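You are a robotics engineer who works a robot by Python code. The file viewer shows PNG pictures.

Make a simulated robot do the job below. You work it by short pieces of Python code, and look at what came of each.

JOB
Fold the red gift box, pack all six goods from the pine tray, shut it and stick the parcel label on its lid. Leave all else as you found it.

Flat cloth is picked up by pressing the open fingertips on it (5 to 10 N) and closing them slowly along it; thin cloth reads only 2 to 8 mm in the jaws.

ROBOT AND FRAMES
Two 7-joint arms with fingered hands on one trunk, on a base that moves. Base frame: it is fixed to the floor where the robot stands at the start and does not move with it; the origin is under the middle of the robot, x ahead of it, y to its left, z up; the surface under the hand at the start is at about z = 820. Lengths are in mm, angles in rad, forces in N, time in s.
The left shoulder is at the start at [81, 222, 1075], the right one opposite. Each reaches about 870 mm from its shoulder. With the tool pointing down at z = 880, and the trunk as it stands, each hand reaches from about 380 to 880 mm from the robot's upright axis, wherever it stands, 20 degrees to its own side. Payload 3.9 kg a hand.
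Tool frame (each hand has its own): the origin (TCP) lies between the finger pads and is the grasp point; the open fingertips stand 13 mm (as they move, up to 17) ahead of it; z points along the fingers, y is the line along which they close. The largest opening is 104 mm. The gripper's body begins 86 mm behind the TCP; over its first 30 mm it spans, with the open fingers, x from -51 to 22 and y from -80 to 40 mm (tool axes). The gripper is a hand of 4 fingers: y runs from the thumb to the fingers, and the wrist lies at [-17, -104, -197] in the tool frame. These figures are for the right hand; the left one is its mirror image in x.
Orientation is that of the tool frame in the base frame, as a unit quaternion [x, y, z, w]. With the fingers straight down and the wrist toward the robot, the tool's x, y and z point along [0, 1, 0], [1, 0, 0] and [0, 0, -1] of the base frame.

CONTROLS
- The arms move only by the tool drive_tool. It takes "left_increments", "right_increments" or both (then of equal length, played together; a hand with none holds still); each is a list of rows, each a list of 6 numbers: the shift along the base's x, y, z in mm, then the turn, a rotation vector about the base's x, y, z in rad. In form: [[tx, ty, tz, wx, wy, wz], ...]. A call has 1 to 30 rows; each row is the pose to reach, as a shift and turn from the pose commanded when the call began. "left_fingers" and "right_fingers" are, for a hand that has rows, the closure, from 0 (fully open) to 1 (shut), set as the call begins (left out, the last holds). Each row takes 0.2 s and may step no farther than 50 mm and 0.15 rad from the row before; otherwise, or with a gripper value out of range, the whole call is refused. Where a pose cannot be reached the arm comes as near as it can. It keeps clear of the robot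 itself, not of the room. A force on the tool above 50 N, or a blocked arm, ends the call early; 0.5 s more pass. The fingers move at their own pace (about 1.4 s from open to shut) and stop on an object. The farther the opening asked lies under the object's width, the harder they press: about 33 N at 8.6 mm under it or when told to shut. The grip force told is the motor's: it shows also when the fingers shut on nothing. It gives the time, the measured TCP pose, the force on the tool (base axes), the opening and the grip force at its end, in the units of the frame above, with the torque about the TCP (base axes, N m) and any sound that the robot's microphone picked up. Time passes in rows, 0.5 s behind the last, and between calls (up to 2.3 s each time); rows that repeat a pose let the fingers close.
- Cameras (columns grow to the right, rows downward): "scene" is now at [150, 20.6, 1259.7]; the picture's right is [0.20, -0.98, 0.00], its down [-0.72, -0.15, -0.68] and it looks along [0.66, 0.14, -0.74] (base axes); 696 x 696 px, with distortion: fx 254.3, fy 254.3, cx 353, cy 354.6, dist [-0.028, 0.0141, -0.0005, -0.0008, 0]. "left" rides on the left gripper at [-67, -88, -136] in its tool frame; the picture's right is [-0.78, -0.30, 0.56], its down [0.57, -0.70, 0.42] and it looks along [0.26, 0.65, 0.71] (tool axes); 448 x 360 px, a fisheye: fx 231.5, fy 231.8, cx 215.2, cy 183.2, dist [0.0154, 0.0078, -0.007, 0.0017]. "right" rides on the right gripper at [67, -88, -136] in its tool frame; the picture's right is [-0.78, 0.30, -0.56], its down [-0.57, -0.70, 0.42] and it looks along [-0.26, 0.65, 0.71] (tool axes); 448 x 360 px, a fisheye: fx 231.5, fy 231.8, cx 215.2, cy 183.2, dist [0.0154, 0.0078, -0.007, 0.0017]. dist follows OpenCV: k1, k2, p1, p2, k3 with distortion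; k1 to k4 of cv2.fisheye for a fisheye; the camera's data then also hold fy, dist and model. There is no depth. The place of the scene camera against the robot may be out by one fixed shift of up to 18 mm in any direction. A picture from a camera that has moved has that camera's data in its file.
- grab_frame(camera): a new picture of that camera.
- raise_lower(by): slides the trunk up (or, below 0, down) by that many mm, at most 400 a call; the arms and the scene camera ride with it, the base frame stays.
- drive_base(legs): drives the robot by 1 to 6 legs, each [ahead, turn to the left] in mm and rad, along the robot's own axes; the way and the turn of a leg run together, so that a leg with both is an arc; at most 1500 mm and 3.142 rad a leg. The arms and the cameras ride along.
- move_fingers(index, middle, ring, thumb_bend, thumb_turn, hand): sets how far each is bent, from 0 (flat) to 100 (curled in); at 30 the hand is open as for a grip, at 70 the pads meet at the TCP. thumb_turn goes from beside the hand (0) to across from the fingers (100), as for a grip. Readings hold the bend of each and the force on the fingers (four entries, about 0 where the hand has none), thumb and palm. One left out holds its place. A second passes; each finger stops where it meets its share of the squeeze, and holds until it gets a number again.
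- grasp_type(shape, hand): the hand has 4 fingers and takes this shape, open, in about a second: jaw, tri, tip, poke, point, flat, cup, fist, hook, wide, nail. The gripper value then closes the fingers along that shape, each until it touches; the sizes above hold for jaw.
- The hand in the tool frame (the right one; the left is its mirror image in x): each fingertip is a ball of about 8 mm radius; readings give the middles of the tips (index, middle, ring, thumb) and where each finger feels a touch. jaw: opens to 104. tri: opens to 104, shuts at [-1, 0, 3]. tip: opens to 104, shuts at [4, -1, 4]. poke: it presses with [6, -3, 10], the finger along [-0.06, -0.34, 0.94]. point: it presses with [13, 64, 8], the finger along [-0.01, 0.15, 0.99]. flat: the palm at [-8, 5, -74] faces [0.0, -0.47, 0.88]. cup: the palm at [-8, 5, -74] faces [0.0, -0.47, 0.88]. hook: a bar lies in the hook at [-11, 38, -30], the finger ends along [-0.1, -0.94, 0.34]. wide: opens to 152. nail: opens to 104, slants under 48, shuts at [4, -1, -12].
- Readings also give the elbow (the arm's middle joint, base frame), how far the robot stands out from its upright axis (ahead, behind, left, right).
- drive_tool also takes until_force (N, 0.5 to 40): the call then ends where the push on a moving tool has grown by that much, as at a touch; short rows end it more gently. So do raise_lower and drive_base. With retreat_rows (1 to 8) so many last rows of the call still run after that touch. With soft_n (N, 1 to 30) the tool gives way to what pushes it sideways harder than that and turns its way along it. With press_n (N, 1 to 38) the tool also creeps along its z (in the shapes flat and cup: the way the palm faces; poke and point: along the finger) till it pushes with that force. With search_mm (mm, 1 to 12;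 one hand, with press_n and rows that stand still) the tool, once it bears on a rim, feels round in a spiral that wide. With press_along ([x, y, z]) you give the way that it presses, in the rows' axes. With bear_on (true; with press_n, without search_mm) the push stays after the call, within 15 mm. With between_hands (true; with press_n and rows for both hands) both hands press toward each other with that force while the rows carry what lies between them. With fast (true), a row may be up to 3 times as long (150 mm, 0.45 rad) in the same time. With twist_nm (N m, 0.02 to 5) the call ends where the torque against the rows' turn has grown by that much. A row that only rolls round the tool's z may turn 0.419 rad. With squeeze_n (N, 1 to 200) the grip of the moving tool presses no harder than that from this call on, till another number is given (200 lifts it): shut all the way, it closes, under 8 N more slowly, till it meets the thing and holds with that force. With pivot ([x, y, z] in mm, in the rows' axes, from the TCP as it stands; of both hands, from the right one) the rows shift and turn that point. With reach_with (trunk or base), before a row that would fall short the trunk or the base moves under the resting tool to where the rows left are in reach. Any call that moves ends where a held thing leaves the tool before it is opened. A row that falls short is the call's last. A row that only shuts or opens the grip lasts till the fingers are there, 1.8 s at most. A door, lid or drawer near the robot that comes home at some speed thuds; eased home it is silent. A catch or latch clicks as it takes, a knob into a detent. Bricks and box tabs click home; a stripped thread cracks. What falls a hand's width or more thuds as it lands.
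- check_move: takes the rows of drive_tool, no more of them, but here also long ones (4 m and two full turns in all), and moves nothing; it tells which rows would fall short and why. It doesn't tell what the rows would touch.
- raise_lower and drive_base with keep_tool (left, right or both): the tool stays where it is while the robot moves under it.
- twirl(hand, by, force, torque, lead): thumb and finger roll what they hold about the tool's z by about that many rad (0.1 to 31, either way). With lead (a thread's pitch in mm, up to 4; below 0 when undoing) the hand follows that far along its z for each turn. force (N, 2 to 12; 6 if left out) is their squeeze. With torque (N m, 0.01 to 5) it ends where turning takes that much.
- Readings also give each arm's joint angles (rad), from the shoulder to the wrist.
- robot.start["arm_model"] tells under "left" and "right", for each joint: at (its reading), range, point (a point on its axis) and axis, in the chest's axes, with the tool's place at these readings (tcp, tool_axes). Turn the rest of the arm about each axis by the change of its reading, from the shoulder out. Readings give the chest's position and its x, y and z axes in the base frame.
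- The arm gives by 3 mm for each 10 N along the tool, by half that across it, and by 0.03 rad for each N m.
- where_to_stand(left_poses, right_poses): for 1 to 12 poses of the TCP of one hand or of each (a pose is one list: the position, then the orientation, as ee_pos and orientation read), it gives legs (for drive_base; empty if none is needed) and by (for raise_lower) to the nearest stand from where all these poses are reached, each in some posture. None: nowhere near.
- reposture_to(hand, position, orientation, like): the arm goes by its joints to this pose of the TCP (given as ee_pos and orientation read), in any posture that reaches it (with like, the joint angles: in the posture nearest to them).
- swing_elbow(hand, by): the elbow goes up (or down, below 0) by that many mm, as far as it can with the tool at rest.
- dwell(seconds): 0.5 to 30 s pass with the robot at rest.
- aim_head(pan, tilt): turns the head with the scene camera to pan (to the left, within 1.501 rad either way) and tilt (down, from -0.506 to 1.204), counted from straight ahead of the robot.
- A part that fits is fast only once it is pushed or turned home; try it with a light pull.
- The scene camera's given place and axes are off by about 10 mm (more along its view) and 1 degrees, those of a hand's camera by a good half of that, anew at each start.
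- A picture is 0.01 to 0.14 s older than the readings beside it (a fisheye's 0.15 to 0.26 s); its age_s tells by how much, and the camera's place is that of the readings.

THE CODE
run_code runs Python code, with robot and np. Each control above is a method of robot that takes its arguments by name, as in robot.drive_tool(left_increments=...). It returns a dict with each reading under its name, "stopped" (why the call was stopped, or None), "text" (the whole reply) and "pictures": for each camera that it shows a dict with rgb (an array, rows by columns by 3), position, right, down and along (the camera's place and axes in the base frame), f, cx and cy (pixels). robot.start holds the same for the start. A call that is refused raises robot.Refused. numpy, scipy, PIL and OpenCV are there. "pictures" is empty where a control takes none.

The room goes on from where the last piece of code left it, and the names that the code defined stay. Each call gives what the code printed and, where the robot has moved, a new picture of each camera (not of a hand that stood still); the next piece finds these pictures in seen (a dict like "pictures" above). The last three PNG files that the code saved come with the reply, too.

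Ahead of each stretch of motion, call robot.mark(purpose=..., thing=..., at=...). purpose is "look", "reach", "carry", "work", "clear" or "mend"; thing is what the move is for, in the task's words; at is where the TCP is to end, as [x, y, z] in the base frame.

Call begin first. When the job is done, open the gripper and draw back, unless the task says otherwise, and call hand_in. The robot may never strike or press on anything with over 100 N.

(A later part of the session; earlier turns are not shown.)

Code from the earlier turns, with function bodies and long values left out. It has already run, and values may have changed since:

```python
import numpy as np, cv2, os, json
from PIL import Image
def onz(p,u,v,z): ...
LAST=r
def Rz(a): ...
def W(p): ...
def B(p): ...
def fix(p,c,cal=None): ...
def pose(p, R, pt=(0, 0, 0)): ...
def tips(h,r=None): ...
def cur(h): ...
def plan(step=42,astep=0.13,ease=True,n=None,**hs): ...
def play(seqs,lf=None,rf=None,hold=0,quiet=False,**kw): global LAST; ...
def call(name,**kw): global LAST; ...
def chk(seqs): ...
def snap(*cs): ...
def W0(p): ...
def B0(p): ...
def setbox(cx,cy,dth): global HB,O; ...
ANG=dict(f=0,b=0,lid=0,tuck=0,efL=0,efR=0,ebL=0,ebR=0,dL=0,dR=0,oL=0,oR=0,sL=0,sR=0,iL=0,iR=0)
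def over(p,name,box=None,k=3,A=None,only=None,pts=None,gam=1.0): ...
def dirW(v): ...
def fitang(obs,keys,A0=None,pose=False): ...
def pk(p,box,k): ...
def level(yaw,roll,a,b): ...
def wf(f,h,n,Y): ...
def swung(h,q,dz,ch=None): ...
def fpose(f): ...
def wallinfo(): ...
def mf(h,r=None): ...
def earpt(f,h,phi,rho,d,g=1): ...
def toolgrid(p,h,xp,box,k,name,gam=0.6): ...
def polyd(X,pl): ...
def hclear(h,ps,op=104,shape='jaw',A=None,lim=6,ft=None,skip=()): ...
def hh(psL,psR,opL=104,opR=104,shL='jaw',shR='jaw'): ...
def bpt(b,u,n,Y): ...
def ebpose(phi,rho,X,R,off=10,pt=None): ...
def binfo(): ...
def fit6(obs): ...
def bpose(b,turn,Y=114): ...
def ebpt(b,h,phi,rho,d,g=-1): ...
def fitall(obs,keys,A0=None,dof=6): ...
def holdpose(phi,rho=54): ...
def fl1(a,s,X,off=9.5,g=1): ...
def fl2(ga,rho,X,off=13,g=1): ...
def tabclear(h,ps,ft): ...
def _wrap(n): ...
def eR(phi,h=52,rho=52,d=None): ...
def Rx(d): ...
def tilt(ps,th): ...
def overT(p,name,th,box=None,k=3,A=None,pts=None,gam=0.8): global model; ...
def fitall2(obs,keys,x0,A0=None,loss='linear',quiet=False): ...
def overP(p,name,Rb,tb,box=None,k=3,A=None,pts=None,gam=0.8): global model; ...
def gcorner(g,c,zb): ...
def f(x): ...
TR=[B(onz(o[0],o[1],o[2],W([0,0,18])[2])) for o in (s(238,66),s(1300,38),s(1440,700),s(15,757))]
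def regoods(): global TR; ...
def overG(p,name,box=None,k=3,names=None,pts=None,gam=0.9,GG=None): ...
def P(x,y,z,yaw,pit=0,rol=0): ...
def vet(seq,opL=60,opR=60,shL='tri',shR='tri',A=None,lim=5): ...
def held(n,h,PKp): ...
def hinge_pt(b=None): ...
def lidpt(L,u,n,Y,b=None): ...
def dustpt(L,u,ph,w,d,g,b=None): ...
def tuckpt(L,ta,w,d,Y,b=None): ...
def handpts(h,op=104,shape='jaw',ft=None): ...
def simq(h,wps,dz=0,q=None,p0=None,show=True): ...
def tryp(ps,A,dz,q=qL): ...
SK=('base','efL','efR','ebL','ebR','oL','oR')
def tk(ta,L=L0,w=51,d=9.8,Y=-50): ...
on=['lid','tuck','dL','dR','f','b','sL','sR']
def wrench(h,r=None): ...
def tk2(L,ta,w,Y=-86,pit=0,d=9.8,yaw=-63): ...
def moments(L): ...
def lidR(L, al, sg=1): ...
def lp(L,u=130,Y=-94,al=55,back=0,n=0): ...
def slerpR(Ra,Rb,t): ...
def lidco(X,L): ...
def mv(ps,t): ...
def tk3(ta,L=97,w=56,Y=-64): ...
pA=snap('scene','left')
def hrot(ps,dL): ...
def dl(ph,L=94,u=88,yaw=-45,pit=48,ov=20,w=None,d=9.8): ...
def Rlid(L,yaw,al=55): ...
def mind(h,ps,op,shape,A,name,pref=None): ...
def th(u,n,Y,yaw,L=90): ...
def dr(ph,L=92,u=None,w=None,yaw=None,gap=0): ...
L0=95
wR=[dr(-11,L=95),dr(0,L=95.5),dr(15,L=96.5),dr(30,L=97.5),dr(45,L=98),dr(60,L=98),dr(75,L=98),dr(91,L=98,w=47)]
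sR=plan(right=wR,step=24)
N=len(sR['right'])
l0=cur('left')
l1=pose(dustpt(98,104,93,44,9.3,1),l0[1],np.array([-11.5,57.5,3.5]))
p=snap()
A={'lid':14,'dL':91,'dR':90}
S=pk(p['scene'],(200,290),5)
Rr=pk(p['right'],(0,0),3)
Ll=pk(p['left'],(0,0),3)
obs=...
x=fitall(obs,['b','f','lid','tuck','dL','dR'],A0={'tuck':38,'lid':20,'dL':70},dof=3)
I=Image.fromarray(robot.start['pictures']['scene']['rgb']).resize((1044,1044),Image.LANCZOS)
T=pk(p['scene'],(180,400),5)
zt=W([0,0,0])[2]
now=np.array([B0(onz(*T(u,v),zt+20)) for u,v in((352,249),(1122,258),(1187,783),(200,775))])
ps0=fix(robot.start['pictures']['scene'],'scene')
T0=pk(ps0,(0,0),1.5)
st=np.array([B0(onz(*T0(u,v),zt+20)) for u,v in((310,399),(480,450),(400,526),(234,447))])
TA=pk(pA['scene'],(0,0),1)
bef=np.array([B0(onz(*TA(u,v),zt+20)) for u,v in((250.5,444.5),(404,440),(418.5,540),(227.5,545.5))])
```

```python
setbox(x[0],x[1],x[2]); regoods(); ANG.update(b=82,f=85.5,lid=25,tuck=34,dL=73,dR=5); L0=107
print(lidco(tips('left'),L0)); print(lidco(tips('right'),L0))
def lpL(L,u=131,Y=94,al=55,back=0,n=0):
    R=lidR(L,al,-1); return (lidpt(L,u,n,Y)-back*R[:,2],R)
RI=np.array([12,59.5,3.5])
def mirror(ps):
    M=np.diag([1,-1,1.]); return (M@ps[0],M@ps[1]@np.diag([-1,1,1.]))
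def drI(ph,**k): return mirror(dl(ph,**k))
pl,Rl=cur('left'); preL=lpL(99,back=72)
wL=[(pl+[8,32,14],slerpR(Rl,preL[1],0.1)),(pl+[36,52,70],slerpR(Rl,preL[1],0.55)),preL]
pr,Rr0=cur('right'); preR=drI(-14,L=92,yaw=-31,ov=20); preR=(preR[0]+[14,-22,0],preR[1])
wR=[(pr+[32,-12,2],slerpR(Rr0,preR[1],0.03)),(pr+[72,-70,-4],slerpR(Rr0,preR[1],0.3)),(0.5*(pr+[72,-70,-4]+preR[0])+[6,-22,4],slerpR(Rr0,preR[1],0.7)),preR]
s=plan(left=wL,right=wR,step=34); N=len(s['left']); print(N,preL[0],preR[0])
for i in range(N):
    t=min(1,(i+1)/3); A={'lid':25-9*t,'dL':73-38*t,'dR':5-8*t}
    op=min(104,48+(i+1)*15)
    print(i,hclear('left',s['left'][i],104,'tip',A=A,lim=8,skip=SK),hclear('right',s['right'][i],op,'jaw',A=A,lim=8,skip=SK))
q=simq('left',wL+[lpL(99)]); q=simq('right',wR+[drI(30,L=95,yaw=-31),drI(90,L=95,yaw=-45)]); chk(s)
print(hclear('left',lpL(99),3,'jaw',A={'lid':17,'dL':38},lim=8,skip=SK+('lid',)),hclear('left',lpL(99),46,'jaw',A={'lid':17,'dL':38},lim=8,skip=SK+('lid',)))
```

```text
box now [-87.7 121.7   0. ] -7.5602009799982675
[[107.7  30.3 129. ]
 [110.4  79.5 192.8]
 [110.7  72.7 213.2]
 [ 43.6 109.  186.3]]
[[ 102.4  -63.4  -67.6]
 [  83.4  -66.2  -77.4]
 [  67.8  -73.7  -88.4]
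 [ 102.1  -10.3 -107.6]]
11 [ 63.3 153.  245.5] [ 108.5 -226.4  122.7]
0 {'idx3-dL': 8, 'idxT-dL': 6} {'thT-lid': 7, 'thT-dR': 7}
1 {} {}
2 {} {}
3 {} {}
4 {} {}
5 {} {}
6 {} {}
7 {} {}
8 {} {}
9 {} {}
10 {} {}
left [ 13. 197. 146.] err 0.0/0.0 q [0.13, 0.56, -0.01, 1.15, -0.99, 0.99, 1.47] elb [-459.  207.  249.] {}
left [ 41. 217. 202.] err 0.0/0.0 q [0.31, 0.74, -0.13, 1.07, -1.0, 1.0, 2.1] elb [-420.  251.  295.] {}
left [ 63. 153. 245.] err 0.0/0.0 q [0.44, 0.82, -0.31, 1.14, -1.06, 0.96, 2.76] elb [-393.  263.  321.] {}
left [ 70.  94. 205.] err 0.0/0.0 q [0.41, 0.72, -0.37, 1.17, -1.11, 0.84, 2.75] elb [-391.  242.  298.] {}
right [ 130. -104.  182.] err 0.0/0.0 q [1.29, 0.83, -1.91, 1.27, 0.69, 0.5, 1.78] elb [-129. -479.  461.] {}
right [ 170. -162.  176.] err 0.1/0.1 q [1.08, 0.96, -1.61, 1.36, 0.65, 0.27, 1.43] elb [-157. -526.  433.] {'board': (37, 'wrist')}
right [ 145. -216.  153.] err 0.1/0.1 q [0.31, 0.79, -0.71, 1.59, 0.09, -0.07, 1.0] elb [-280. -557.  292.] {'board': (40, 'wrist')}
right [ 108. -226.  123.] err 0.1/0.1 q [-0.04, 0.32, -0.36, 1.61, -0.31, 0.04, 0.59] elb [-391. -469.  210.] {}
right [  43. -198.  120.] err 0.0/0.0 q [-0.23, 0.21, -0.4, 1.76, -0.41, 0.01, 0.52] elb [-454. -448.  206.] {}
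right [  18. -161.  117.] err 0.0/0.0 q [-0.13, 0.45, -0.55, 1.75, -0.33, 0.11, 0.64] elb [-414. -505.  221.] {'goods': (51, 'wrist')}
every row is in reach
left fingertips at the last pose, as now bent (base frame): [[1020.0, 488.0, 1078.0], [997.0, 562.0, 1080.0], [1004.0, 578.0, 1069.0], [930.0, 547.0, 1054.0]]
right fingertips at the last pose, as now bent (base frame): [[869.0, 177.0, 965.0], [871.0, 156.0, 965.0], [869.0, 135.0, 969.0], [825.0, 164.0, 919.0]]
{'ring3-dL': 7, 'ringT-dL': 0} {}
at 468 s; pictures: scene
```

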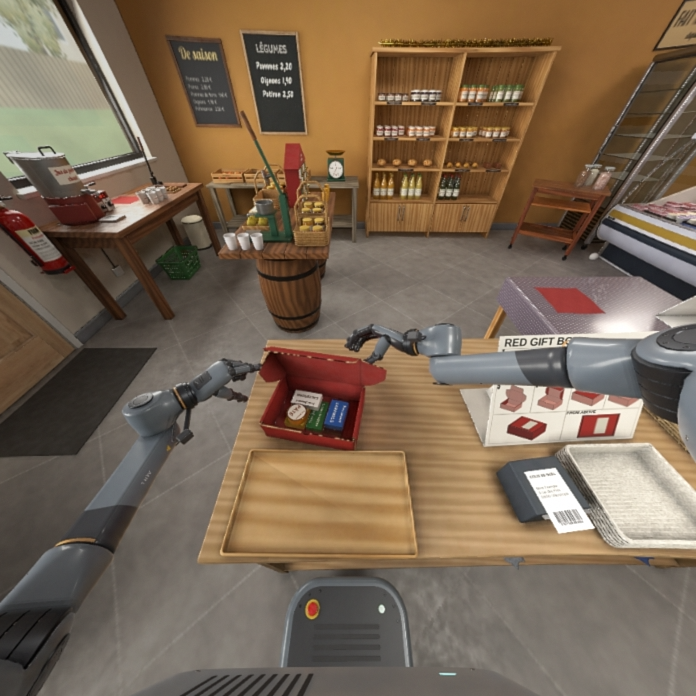

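```python
dth=9.5; cT=B(W0([-72,152,0])); print(cT)
def mv(ps,t): R=Rz(np.radians(dth*t)); return (R@ps[0]+cT*t*[1,1,0],R@ps[1])
for al in (55,62):
    print(al,hclear('left',lpL(99,al=al),3,'jaw',A={'lid':17,'dL':38},lim=8,skip=SK+('lid',)))
    q=simq('left',[wL[1],lpL(99,al=al,back=72),lpL(99,al=al),mv(lpL(92,al=al),1)])
preR=drI(-14,L=92,yaw=-31,ov=20); preR=(preR[0]+[14,-6,0],preR[1])
wR=[(pr+[30,-10,0],slerpR(Rr0,preR[1],0.08)),(pr+[62,-58,-14],slerpR(Rr0,preR[1],0.42)),(preR[0]+[18,2,18],slerpR(Rr0,preR[1],0.8)),preR]
s=plan(left=wL,right=wR,step=34); N=len(s['left'])
for i in range(N):
    t=min(1,(i+1)/3); A={'lid':25-10*t,'dL':73-38*t,'dR':5-10*t}
    op=min(104,48+(i+1)*15)
    print(i,hclear('right',s['right'][i],op,'jaw',A=A,lim=10,skip=SK))
q=simq('right',wR)
```

```text
[11.6 32.1  0. ]
55 {'ring3-dL': 7, 'ringT-dL': 0}
left [ 41. 217. 202.] err 0.0/0.0 q [0.31, 0.74, -0.13, 1.07, -1.0, 1.0, 2.1] elb [-420.  251.  295.] {}
left [ 63. 153. 245.] err 0.0/0.0 q [0.44, 0.82, -0.31, 1.14, -1.06, 0.96, 2.76] elb [-393.  263.  321.] {}
left [ 70.  94. 205.] err 0.0/0.0 q [0.41, 0.72, -0.37, 1.17, -1.11, 0.84, 2.75] elb [-391.  242.  298.] {}
left [ 81. 139. 206.] err 0.0/0.0 q [0.42, 0.81, -0.39, 1.17, -1.16, 0.78, 2.98] elb [-395.  260.  316.] {}
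62 {'ring3-dL': 7, 'ringT-dL': 1, 'th1-dL': 7, 'th2-dL': 7}
left [ 41. 217. 202.] err 0.0/0.0 q [0.31, 0.74, -0.13, 1.07, -1.0, 1.0, 2.1] elb [-420.  251.  295.] {}
left [ 65. 158. 238.] err 0.0/0.0 q [0.46, 0.75, -0.29, 1.01, -0.97, 1.05, 2.69] elb [-382.  249.  311.] {}
left [ 70.  94. 205.] err 0.0/0.0 q [0.41, 0.66, -0.34, 1.09, -1.03, 0.92, 2.69] elb [-384.  228.  289.] {}
left [ 81. 139. 206.] err 0.0/0.0 q [0.41, 0.74, -0.34, 1.1, -1.06, 0.83, 2.9] elb [-393.  247.  302.] {}
0 {'thT-lid': 5, 'th2-dR': 7, 'th3-dR': 6, 'thT-dR': 5}
1 {'th2-dR': 9, 'th3-dR': 10, 'thT-dR': 9}
2 {'th2-dR': 3, 'th3-dR': 3, 'thT-dR': 4}
3 {'th2-dR': 6, 'th3-dR': 6, 'thT-dR': 8}
4 {}
5 {}
6 {}
7 {}
8 {}
9 {}
10 {}
right [ 128. -102.  180.] err 0.0/0.0 q [1.25, 0.86, -1.84, 1.34, 0.69, 0.4, 1.69] elb [-134. -490.  456.] {}
right [ 160. -150.  166.] err 0.1/0.1 q [0.8, 0.91, -1.24, 1.45, 0.45, 0.05, 1.29] elb [-187. -538.  376.] {}
right [ 126. -208.  141.] err 0.0/0.1 q [0.16, 0.62, -0.57, 1.61, -0.15, -0.08, 0.94] elb [-322. -529.  252.] {}
right [ 108. -210.  123.] err 0.0/0.0 q [-0.03, 0.27, -0.36, 1.58, -0.41, 0.03, 0.65] elb [-390. -456.  207.] {'goods': (57, 'wrist')}
at 468 s; pictures: none, as the robot has not moved
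```

```python
preL=lpL(99,al=59,back=72)
wL=[(pl+[8,32,14],slerpR(Rl,preL[1],0.1)),(pl+[36,52,70],slerpR(Rl,preL[1],0.55)),preL]
preR=drI(-14,L=92,yaw=-31,ov=20); preR=(preR[0]+[14,-10,0],preR[1])
wR=[(pr+[34,-8,0],slerpR(Rr0,preR[1],0.06)),(pr+[66,-58,-14],slerpR(Rr0,preR[1],0.42)),(preR[0]+[20,2,18],slerpR(Rr0,preR[1],0.8)),preR]
s=plan(left=wL,right=wR,step=34)
robot.mark(purpose='mend',thing='lid of the red gift box',at=[float(v) for v in W(preL[0])])
r=play(s)
r=call('grasp_type',shape='jaw',hand='left'); print(r['left_joint angles'])
p=snap()
A={'lid':15,'dL':36,'dR':-4}
over(p['scene'],'s.png',(200,290,400,460),5,A=A,only=on,gam=0.7)
over(p['right'],'r.png',None,3,A=A,only=on,gam=0.7)
over(p['left'],'l.png',None,3,A=A,only=on,gam=0.7)
```

```text
left joints allow a turn about the tool's z of [0.873, -0.175]
   right joints allow a turn about the tool's z of [0.349, -5.411]
t=470.7 left: tcp [ 63.1 152.3 239.2] dev [-0.9 -3.4 -2.1] F [-1.1 -1.4  0.7] w 97.9 ff [0.0, 0.1, 0.0, 0.0, 0.1, 0.1] elb [-390.5  254.8  314.6]
t=470.7 right: tcp [ 108.6 -217.4  124.9] dev [ 0.2 -3.1  2.2] F [ 0.2  0.5 -0.3] w 49.6 ff [0.0, 0.1, 0.0, 0.0, 0.0, 0.1] elb [-393.6 -463.1  207.9]
[0.438, 0.782, -0.3, 1.079, -1.0, 1.005, 2.717]
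at 472 s; pictures: scene, right, left, s.png, r.png, l.png
```

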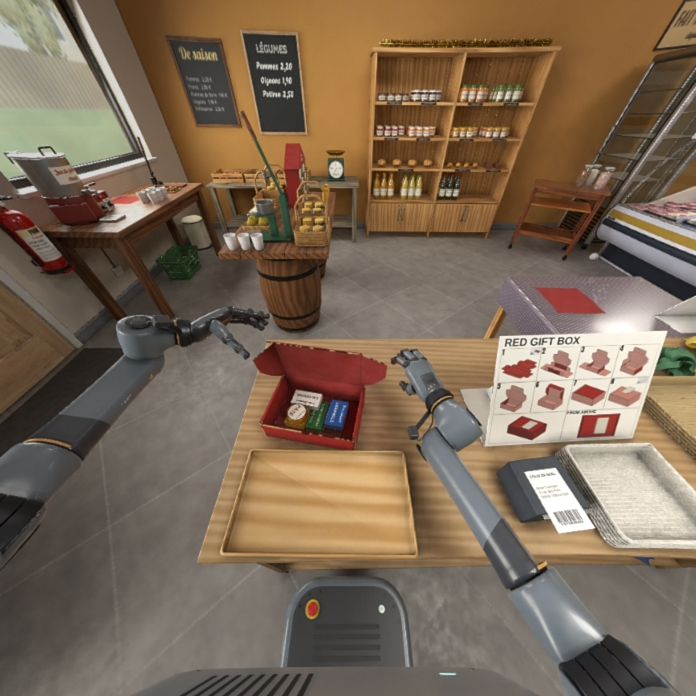

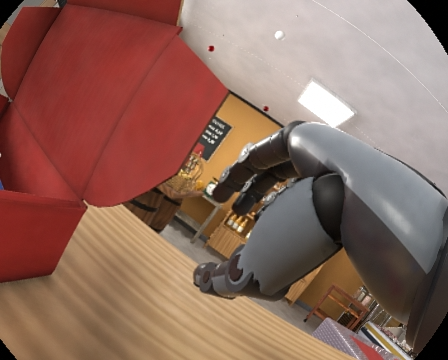

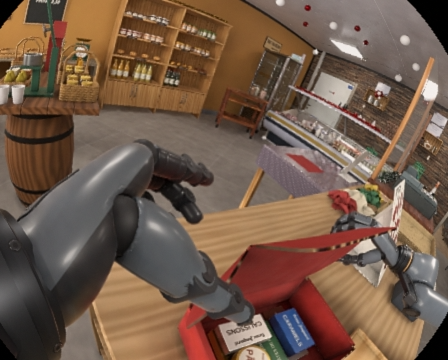

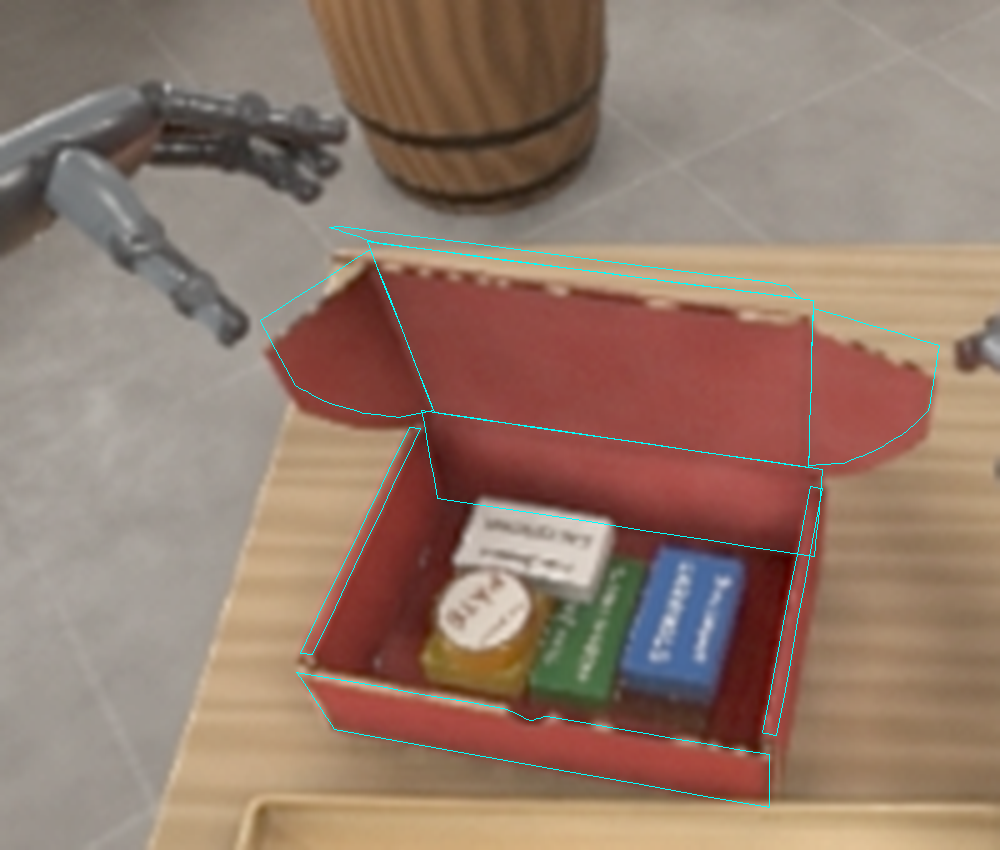

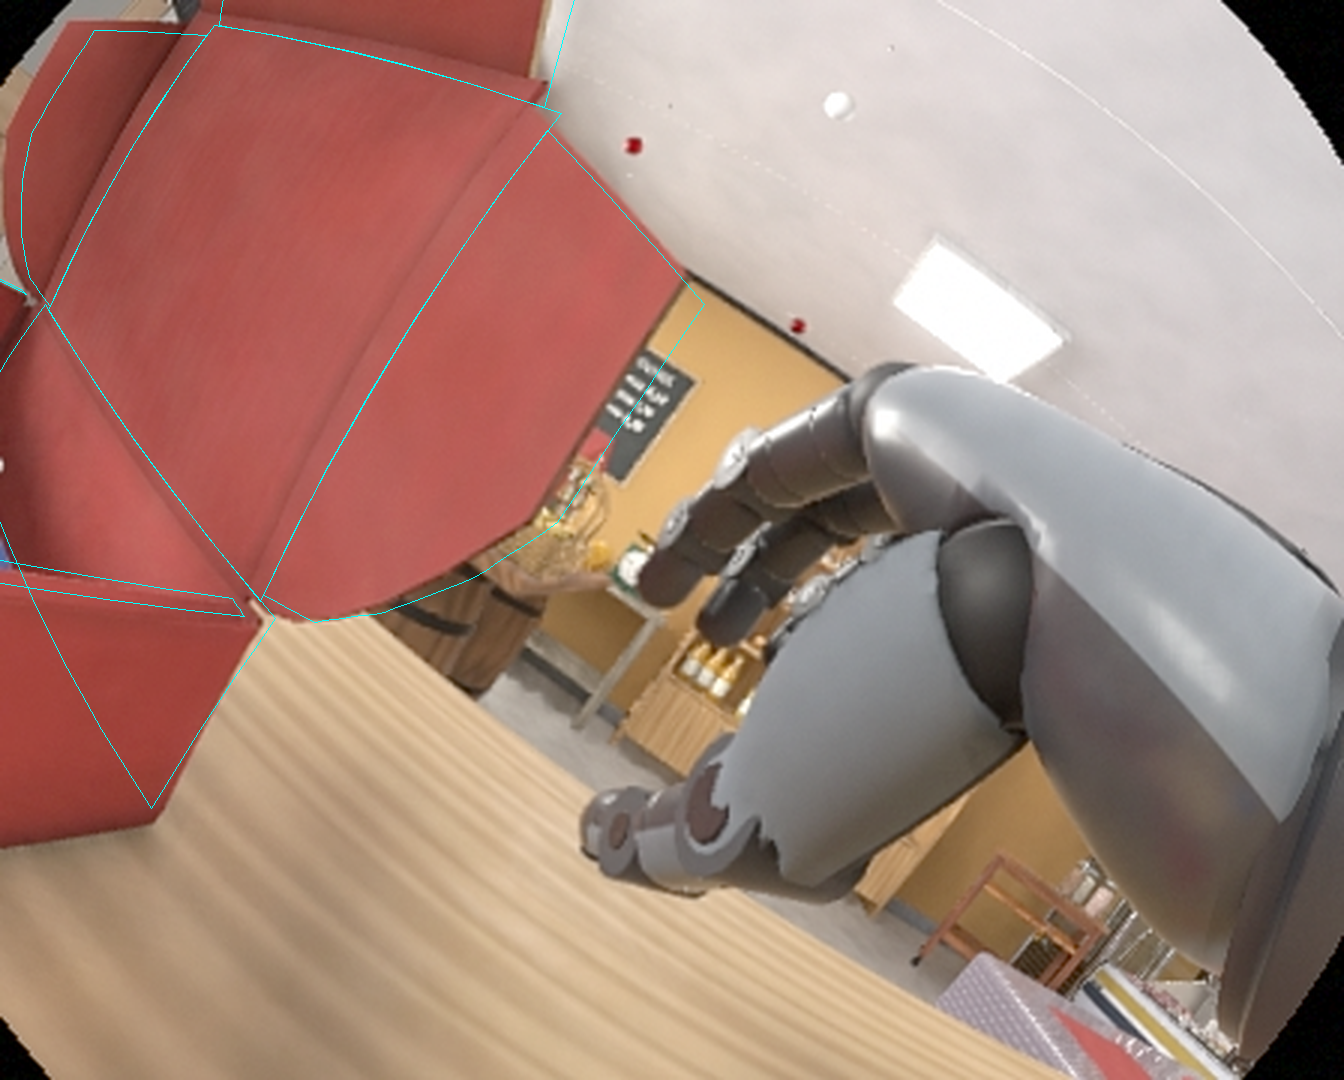

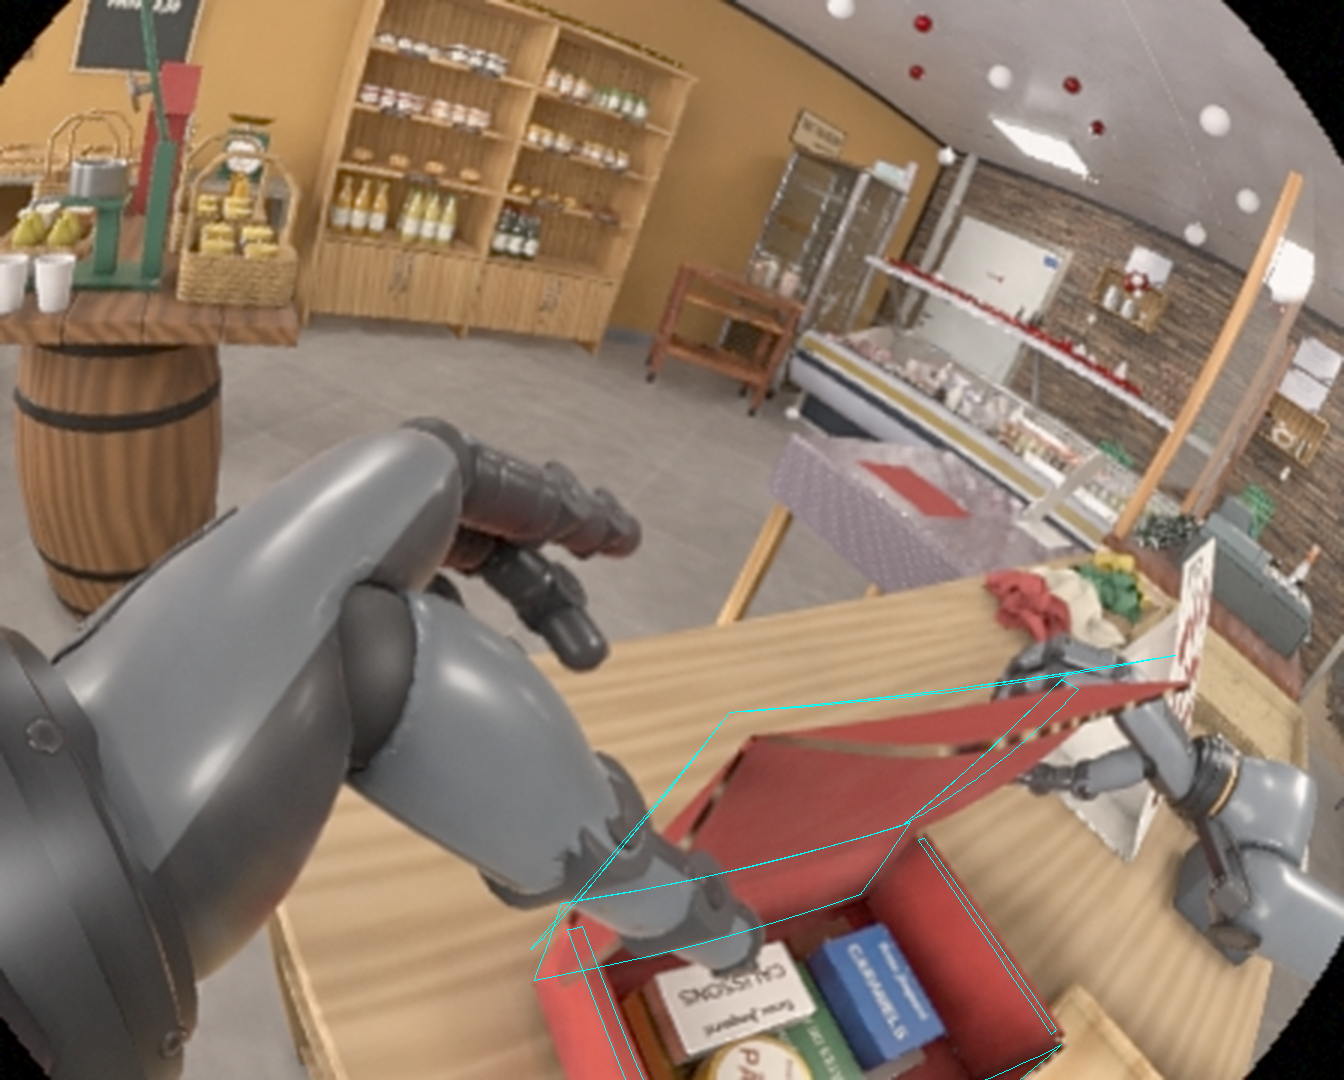

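```python
S=pk(p['scene'],(200,290),5); Rr=pk(p['right'],(0,0),3); Ll=pk(p['left'],(0,0),3)
obs=[S(772,757)+('f',1),S(308,672)+('f',5),S(776,798)+('f',0),S(333,728)+('f',6),S(522,720)+('f',3),S(936,378)+('dR',5),S(262,350)+('dL',5),
     Rr(548,82)+('lid',1),Rr(686,274)+('dR',5),Rr(527,520)+('dR',4),Rr(247,598)+('lid',0),Rr(156,820)+('b',0),Rr(68,20)+('dL',5),Rr(203,12)+('lid',2),
     Ll(752,738)+('lid',2),Ll(1190,684)+('tuck',2),Ll(1064,1043)+('f',1),Ll(915,830)+('lid',0)]
x=fitall(obs,['b','f','lid','tuck','dL','dR'],A0={'tuck':35,'lid':18,'dL':38,'dR':0},dof=3)
```

```text
pose [ 1.1 -1.5 -0.3] {'b': 86.9, 'f': 84.9, 'lid': 12.5, 'tuck': 35.9, 'dL': 45.5, 'dR': 4.6} 
res [[-0.2, -0.3], [-1.7, -0.3], [-0.9, 1.8], [1.0, -0.2], [2.1, 0.1], [0.7, 0.1], [0.1, 0.1], [0.5, 0.5], [0.9, -1.9], [0.4, -1.0], [1.1, 0.9], [-0.0, -2.1], [1.1, -1.2], [-0.5, -0.2], [-0.5, 0.4], [1.6, -0.0], [-0.4, 0.5], [-1.8, 0.3]]
at 472 s; pictures: none, as the robot has not moved
```

```python
setbox(x[0],x[1],x[2]); regoods(); ANG.update(b=86,f=85,lid=13.4,tuck=36,dL=45.5,dR=4.5); L0=99.4
tg=lpL(L0,u=133,Y=96,al=57); wL=[lpL(L0,u=134,Y=97,al=57,back=40),tg]
s=plan(left=wL,step=26)
vet(s,50,50,'jaw','jaw',lim=6); print(hclear('left',tg,3,'jaw',lim=8,skip=SK+('lid',)),hclear('left',tg,24,'jaw',lim=8,skip=SK+('lid',)))
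s['right']=[cur('right')]*len(s['left'])
robot.mark(purpose='reach',thing='lid of the red gift box',at=[float(v) for v in W(tg[0])])
r=play(s,lf=1-46/104,rf=0.0,squeeze_n=30,hold=1)
print(lidco(tips('left'),L0),r['left_gripper_width'])
p=snap('left','scene')
over(p['left'],'l.png',None,3,only=on,gam=0.7)
```

```text
box now [-86.8 120.    0. ] -7.857125426871385
rows 4 hand-hand (271, 'idxT', 'idx2', 3)
{'midT-dL': 7, 'ring3-dL': 7, 'ringT-dL': 0, 'th2-dL': 6} {}
   left joints allow a turn about the tool's z of [1.047, -0.175]
   right joints allow a turn about the tool's z of [0.349, -5.411]
t=473.1 left: tcp [ 62.3  92.9 205.9] dev [-1.1 -3.1 -1.1] F [0.1 1.2 0.8] w 44.8 ff [0.0, 0.1, 0.0, 0.1, 0.1, 0.1] elb [-395.2  237.5  293.2]
t=473.1 right: tcp [ 108.8 -214.8  125.1] dev [ 0.4 -2.5  2.4] F [ 1.3 -0.2  0.1] w 101.5 ff [0.0, 0.0, 0.0, 0.0, 0.1, 0.0] elb [-386.6 -467.1  209.9]
[[136.9 -28.4  85.1]
 [120.4 -28.3  95.2]
 [105.5 -31.2 109.3]
 [130.2  31.3  90.4]] 44.8
at 473 s; pictures: scene, right, left, l.png
```

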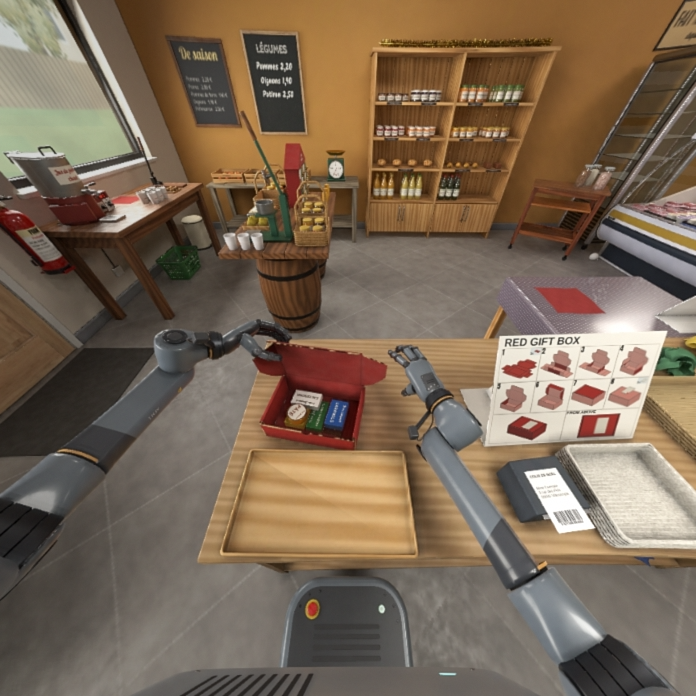

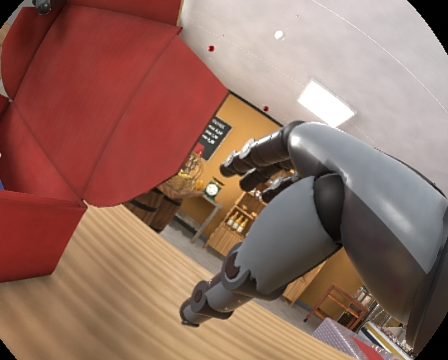

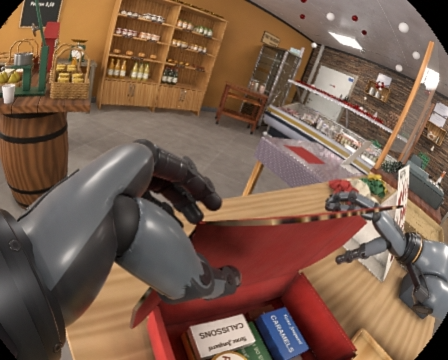

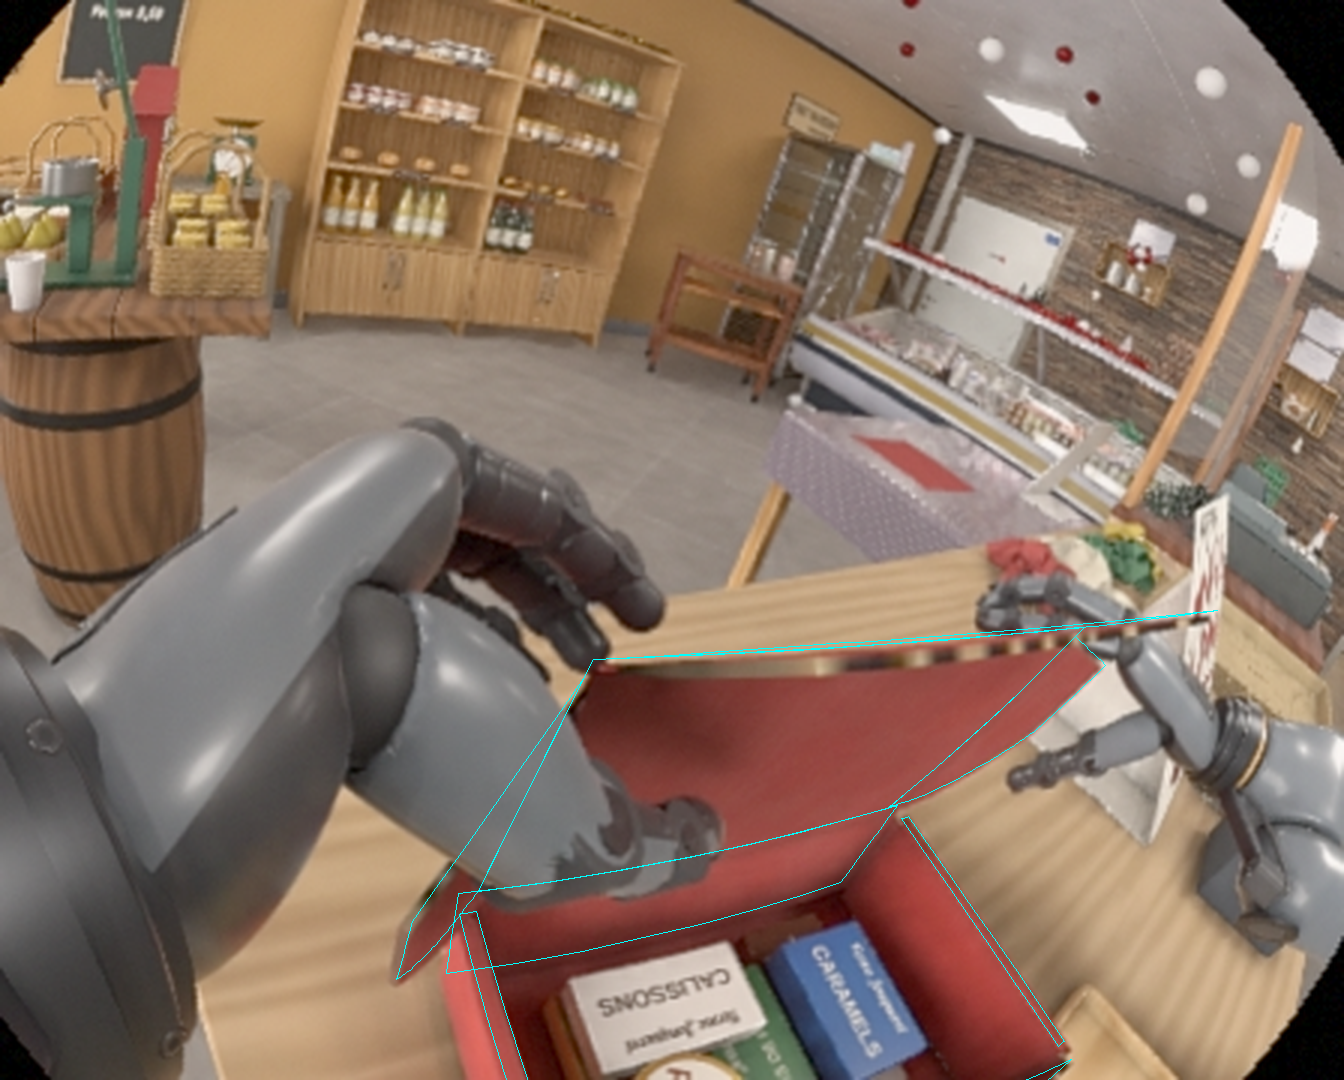

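```python
dth=9.0; cT=B(W0([-70,156,0])); print(cT)
def mv(ps,t): R=Rz(np.radians(dth*t)); return (R@ps[0]+cT*t*[1,1,0],R@ps[1])
wL=[mv(hrot(cur('left'),-3*t),t) for t in (0.25,0.5,0.75,1)]
a=drI(-8,L=94,yaw=-31,ov=20); tR=mv((a[0]+[10,-14,0],a[1]),1)
sD=plan(left=wL,right=[tR],n=8); q=simq('left',wL[-1:]); q=simq('right',[tR]); chk(sD)
r=play({'left':[cur('left')]},lf=1.0,hold=2,squeeze_n=32); print(lidco(tips('left'),L0))
assert r['left_gripper_width']<8
robot.mark(purpose='mend',thing='red gift box',at=[float(v) for v in W(wL[-1][0])])
r=play(sD); print(r['left_joint angles'])
setbox(cT[0],cT[1],dth); regoods(); ANG['lid']-=3; L0-=3
p=snap()
over(p['scene'],'s.png',(200,290,400,460),5,only=on,gam=0.7)
over(p['right'],'r.png',None,3,only=on,gam=0.7)
over(p['left'],'l.png',None,3,only=on,gam=0.7)
```

```text
[11.8 37.9  0. ]
left [ 66. 144. 208.] err 0.0/0.0 q [0.35, 0.79, -0.34, 1.2, -1.08, 0.77, 2.85] elb [-414.  255.  304.] {}
right [ 135. -165.  124.] err 0.0/0.0 q [0.16, 0.38, -0.5, 1.44, -0.24, 0.1, 0.65] elb [-327. -469.  223.] {'goods': (57, 'wrist')}
every row is in reach
left fingertips at the last pose, as now bent (base frame): [[1006.0, 490.0, 1035.0], [1011.0, 500.0, 1019.0], [1020.0, 512.0, 1003.0], [952.0, 515.0, 1021.0]]
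right fingertips at the last pose, as now bent (base frame): [[935.0, 225.0, 986.0], [941.0, 203.0, 987.0], [943.0, 179.0, 990.0], [858.0, 197.0, 900.0]]
   left_mean force [0.26, -0.6, 0.19]
   left_touch [[-7.2, -1.4, 4.0], [11.0, -1.4, 4.2], [30.2, -1.0, -0.3], [0.1, -3.7, 2.5]]
   right_mean force [0.15, 0.02, -0.03]
   left joints allow a turn about the tool's z of [1.047, -0.175]
t=476.4 left: tcp [ 62.   92.8 206. ] dev [-1.4 -3.2 -1. ] F [ 1.8 -1.3 -0.3] w 0.1 ff [17.9, 8.8, 4.8, 0.0, 30.0, 0.0] elb [-395.2  237.5  293.2]
[[136.4  -1.6  85.8]
 [121.8  -2.6  95.2]
 [107.2  -2.6 108.9]
 [130.8  10.7  91.6]]
   left_touch [[-7.3, -1.2, 3.6], [10.8, -1.4, 3.6], [29.2, -2.4, 0.3], [-0.4, -4.4, 2.3]]
   left joints allow a turn about the tool's z of [1.047, -0.175]
   right joints allow a turn about the tool's z of [0.524, -5.236]
t=478.5 left: tcp [ 64.8 140.9 205.8] dev [-1.4 -2.9 -2.2] F [ 1.4 -3.2  2.6] w 0.1 ff [18.3, 8.3, 4.1, 0.0, 30.1, 0.0] elb [-415.8  252.7  297.7]
t=478.5 right: tcp [ 134.9 -164.6  124.6] dev [0.2 0.3 0.7] F [ 0.5 -0.3 -0.3] w 101.5 ff [0.1, 0.0, 0.0, 0.1, 0.0, 0.1] elb [-323.8 -475.3  222.3]
[0.337, 0.778, -0.312, 1.213, -1.105, 0.78, 2.854]
box now [-70. 156.   0.] 1.1428745731286147
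at 479 s; pictures: scene, right, left, s.png, r.png, l.png
```

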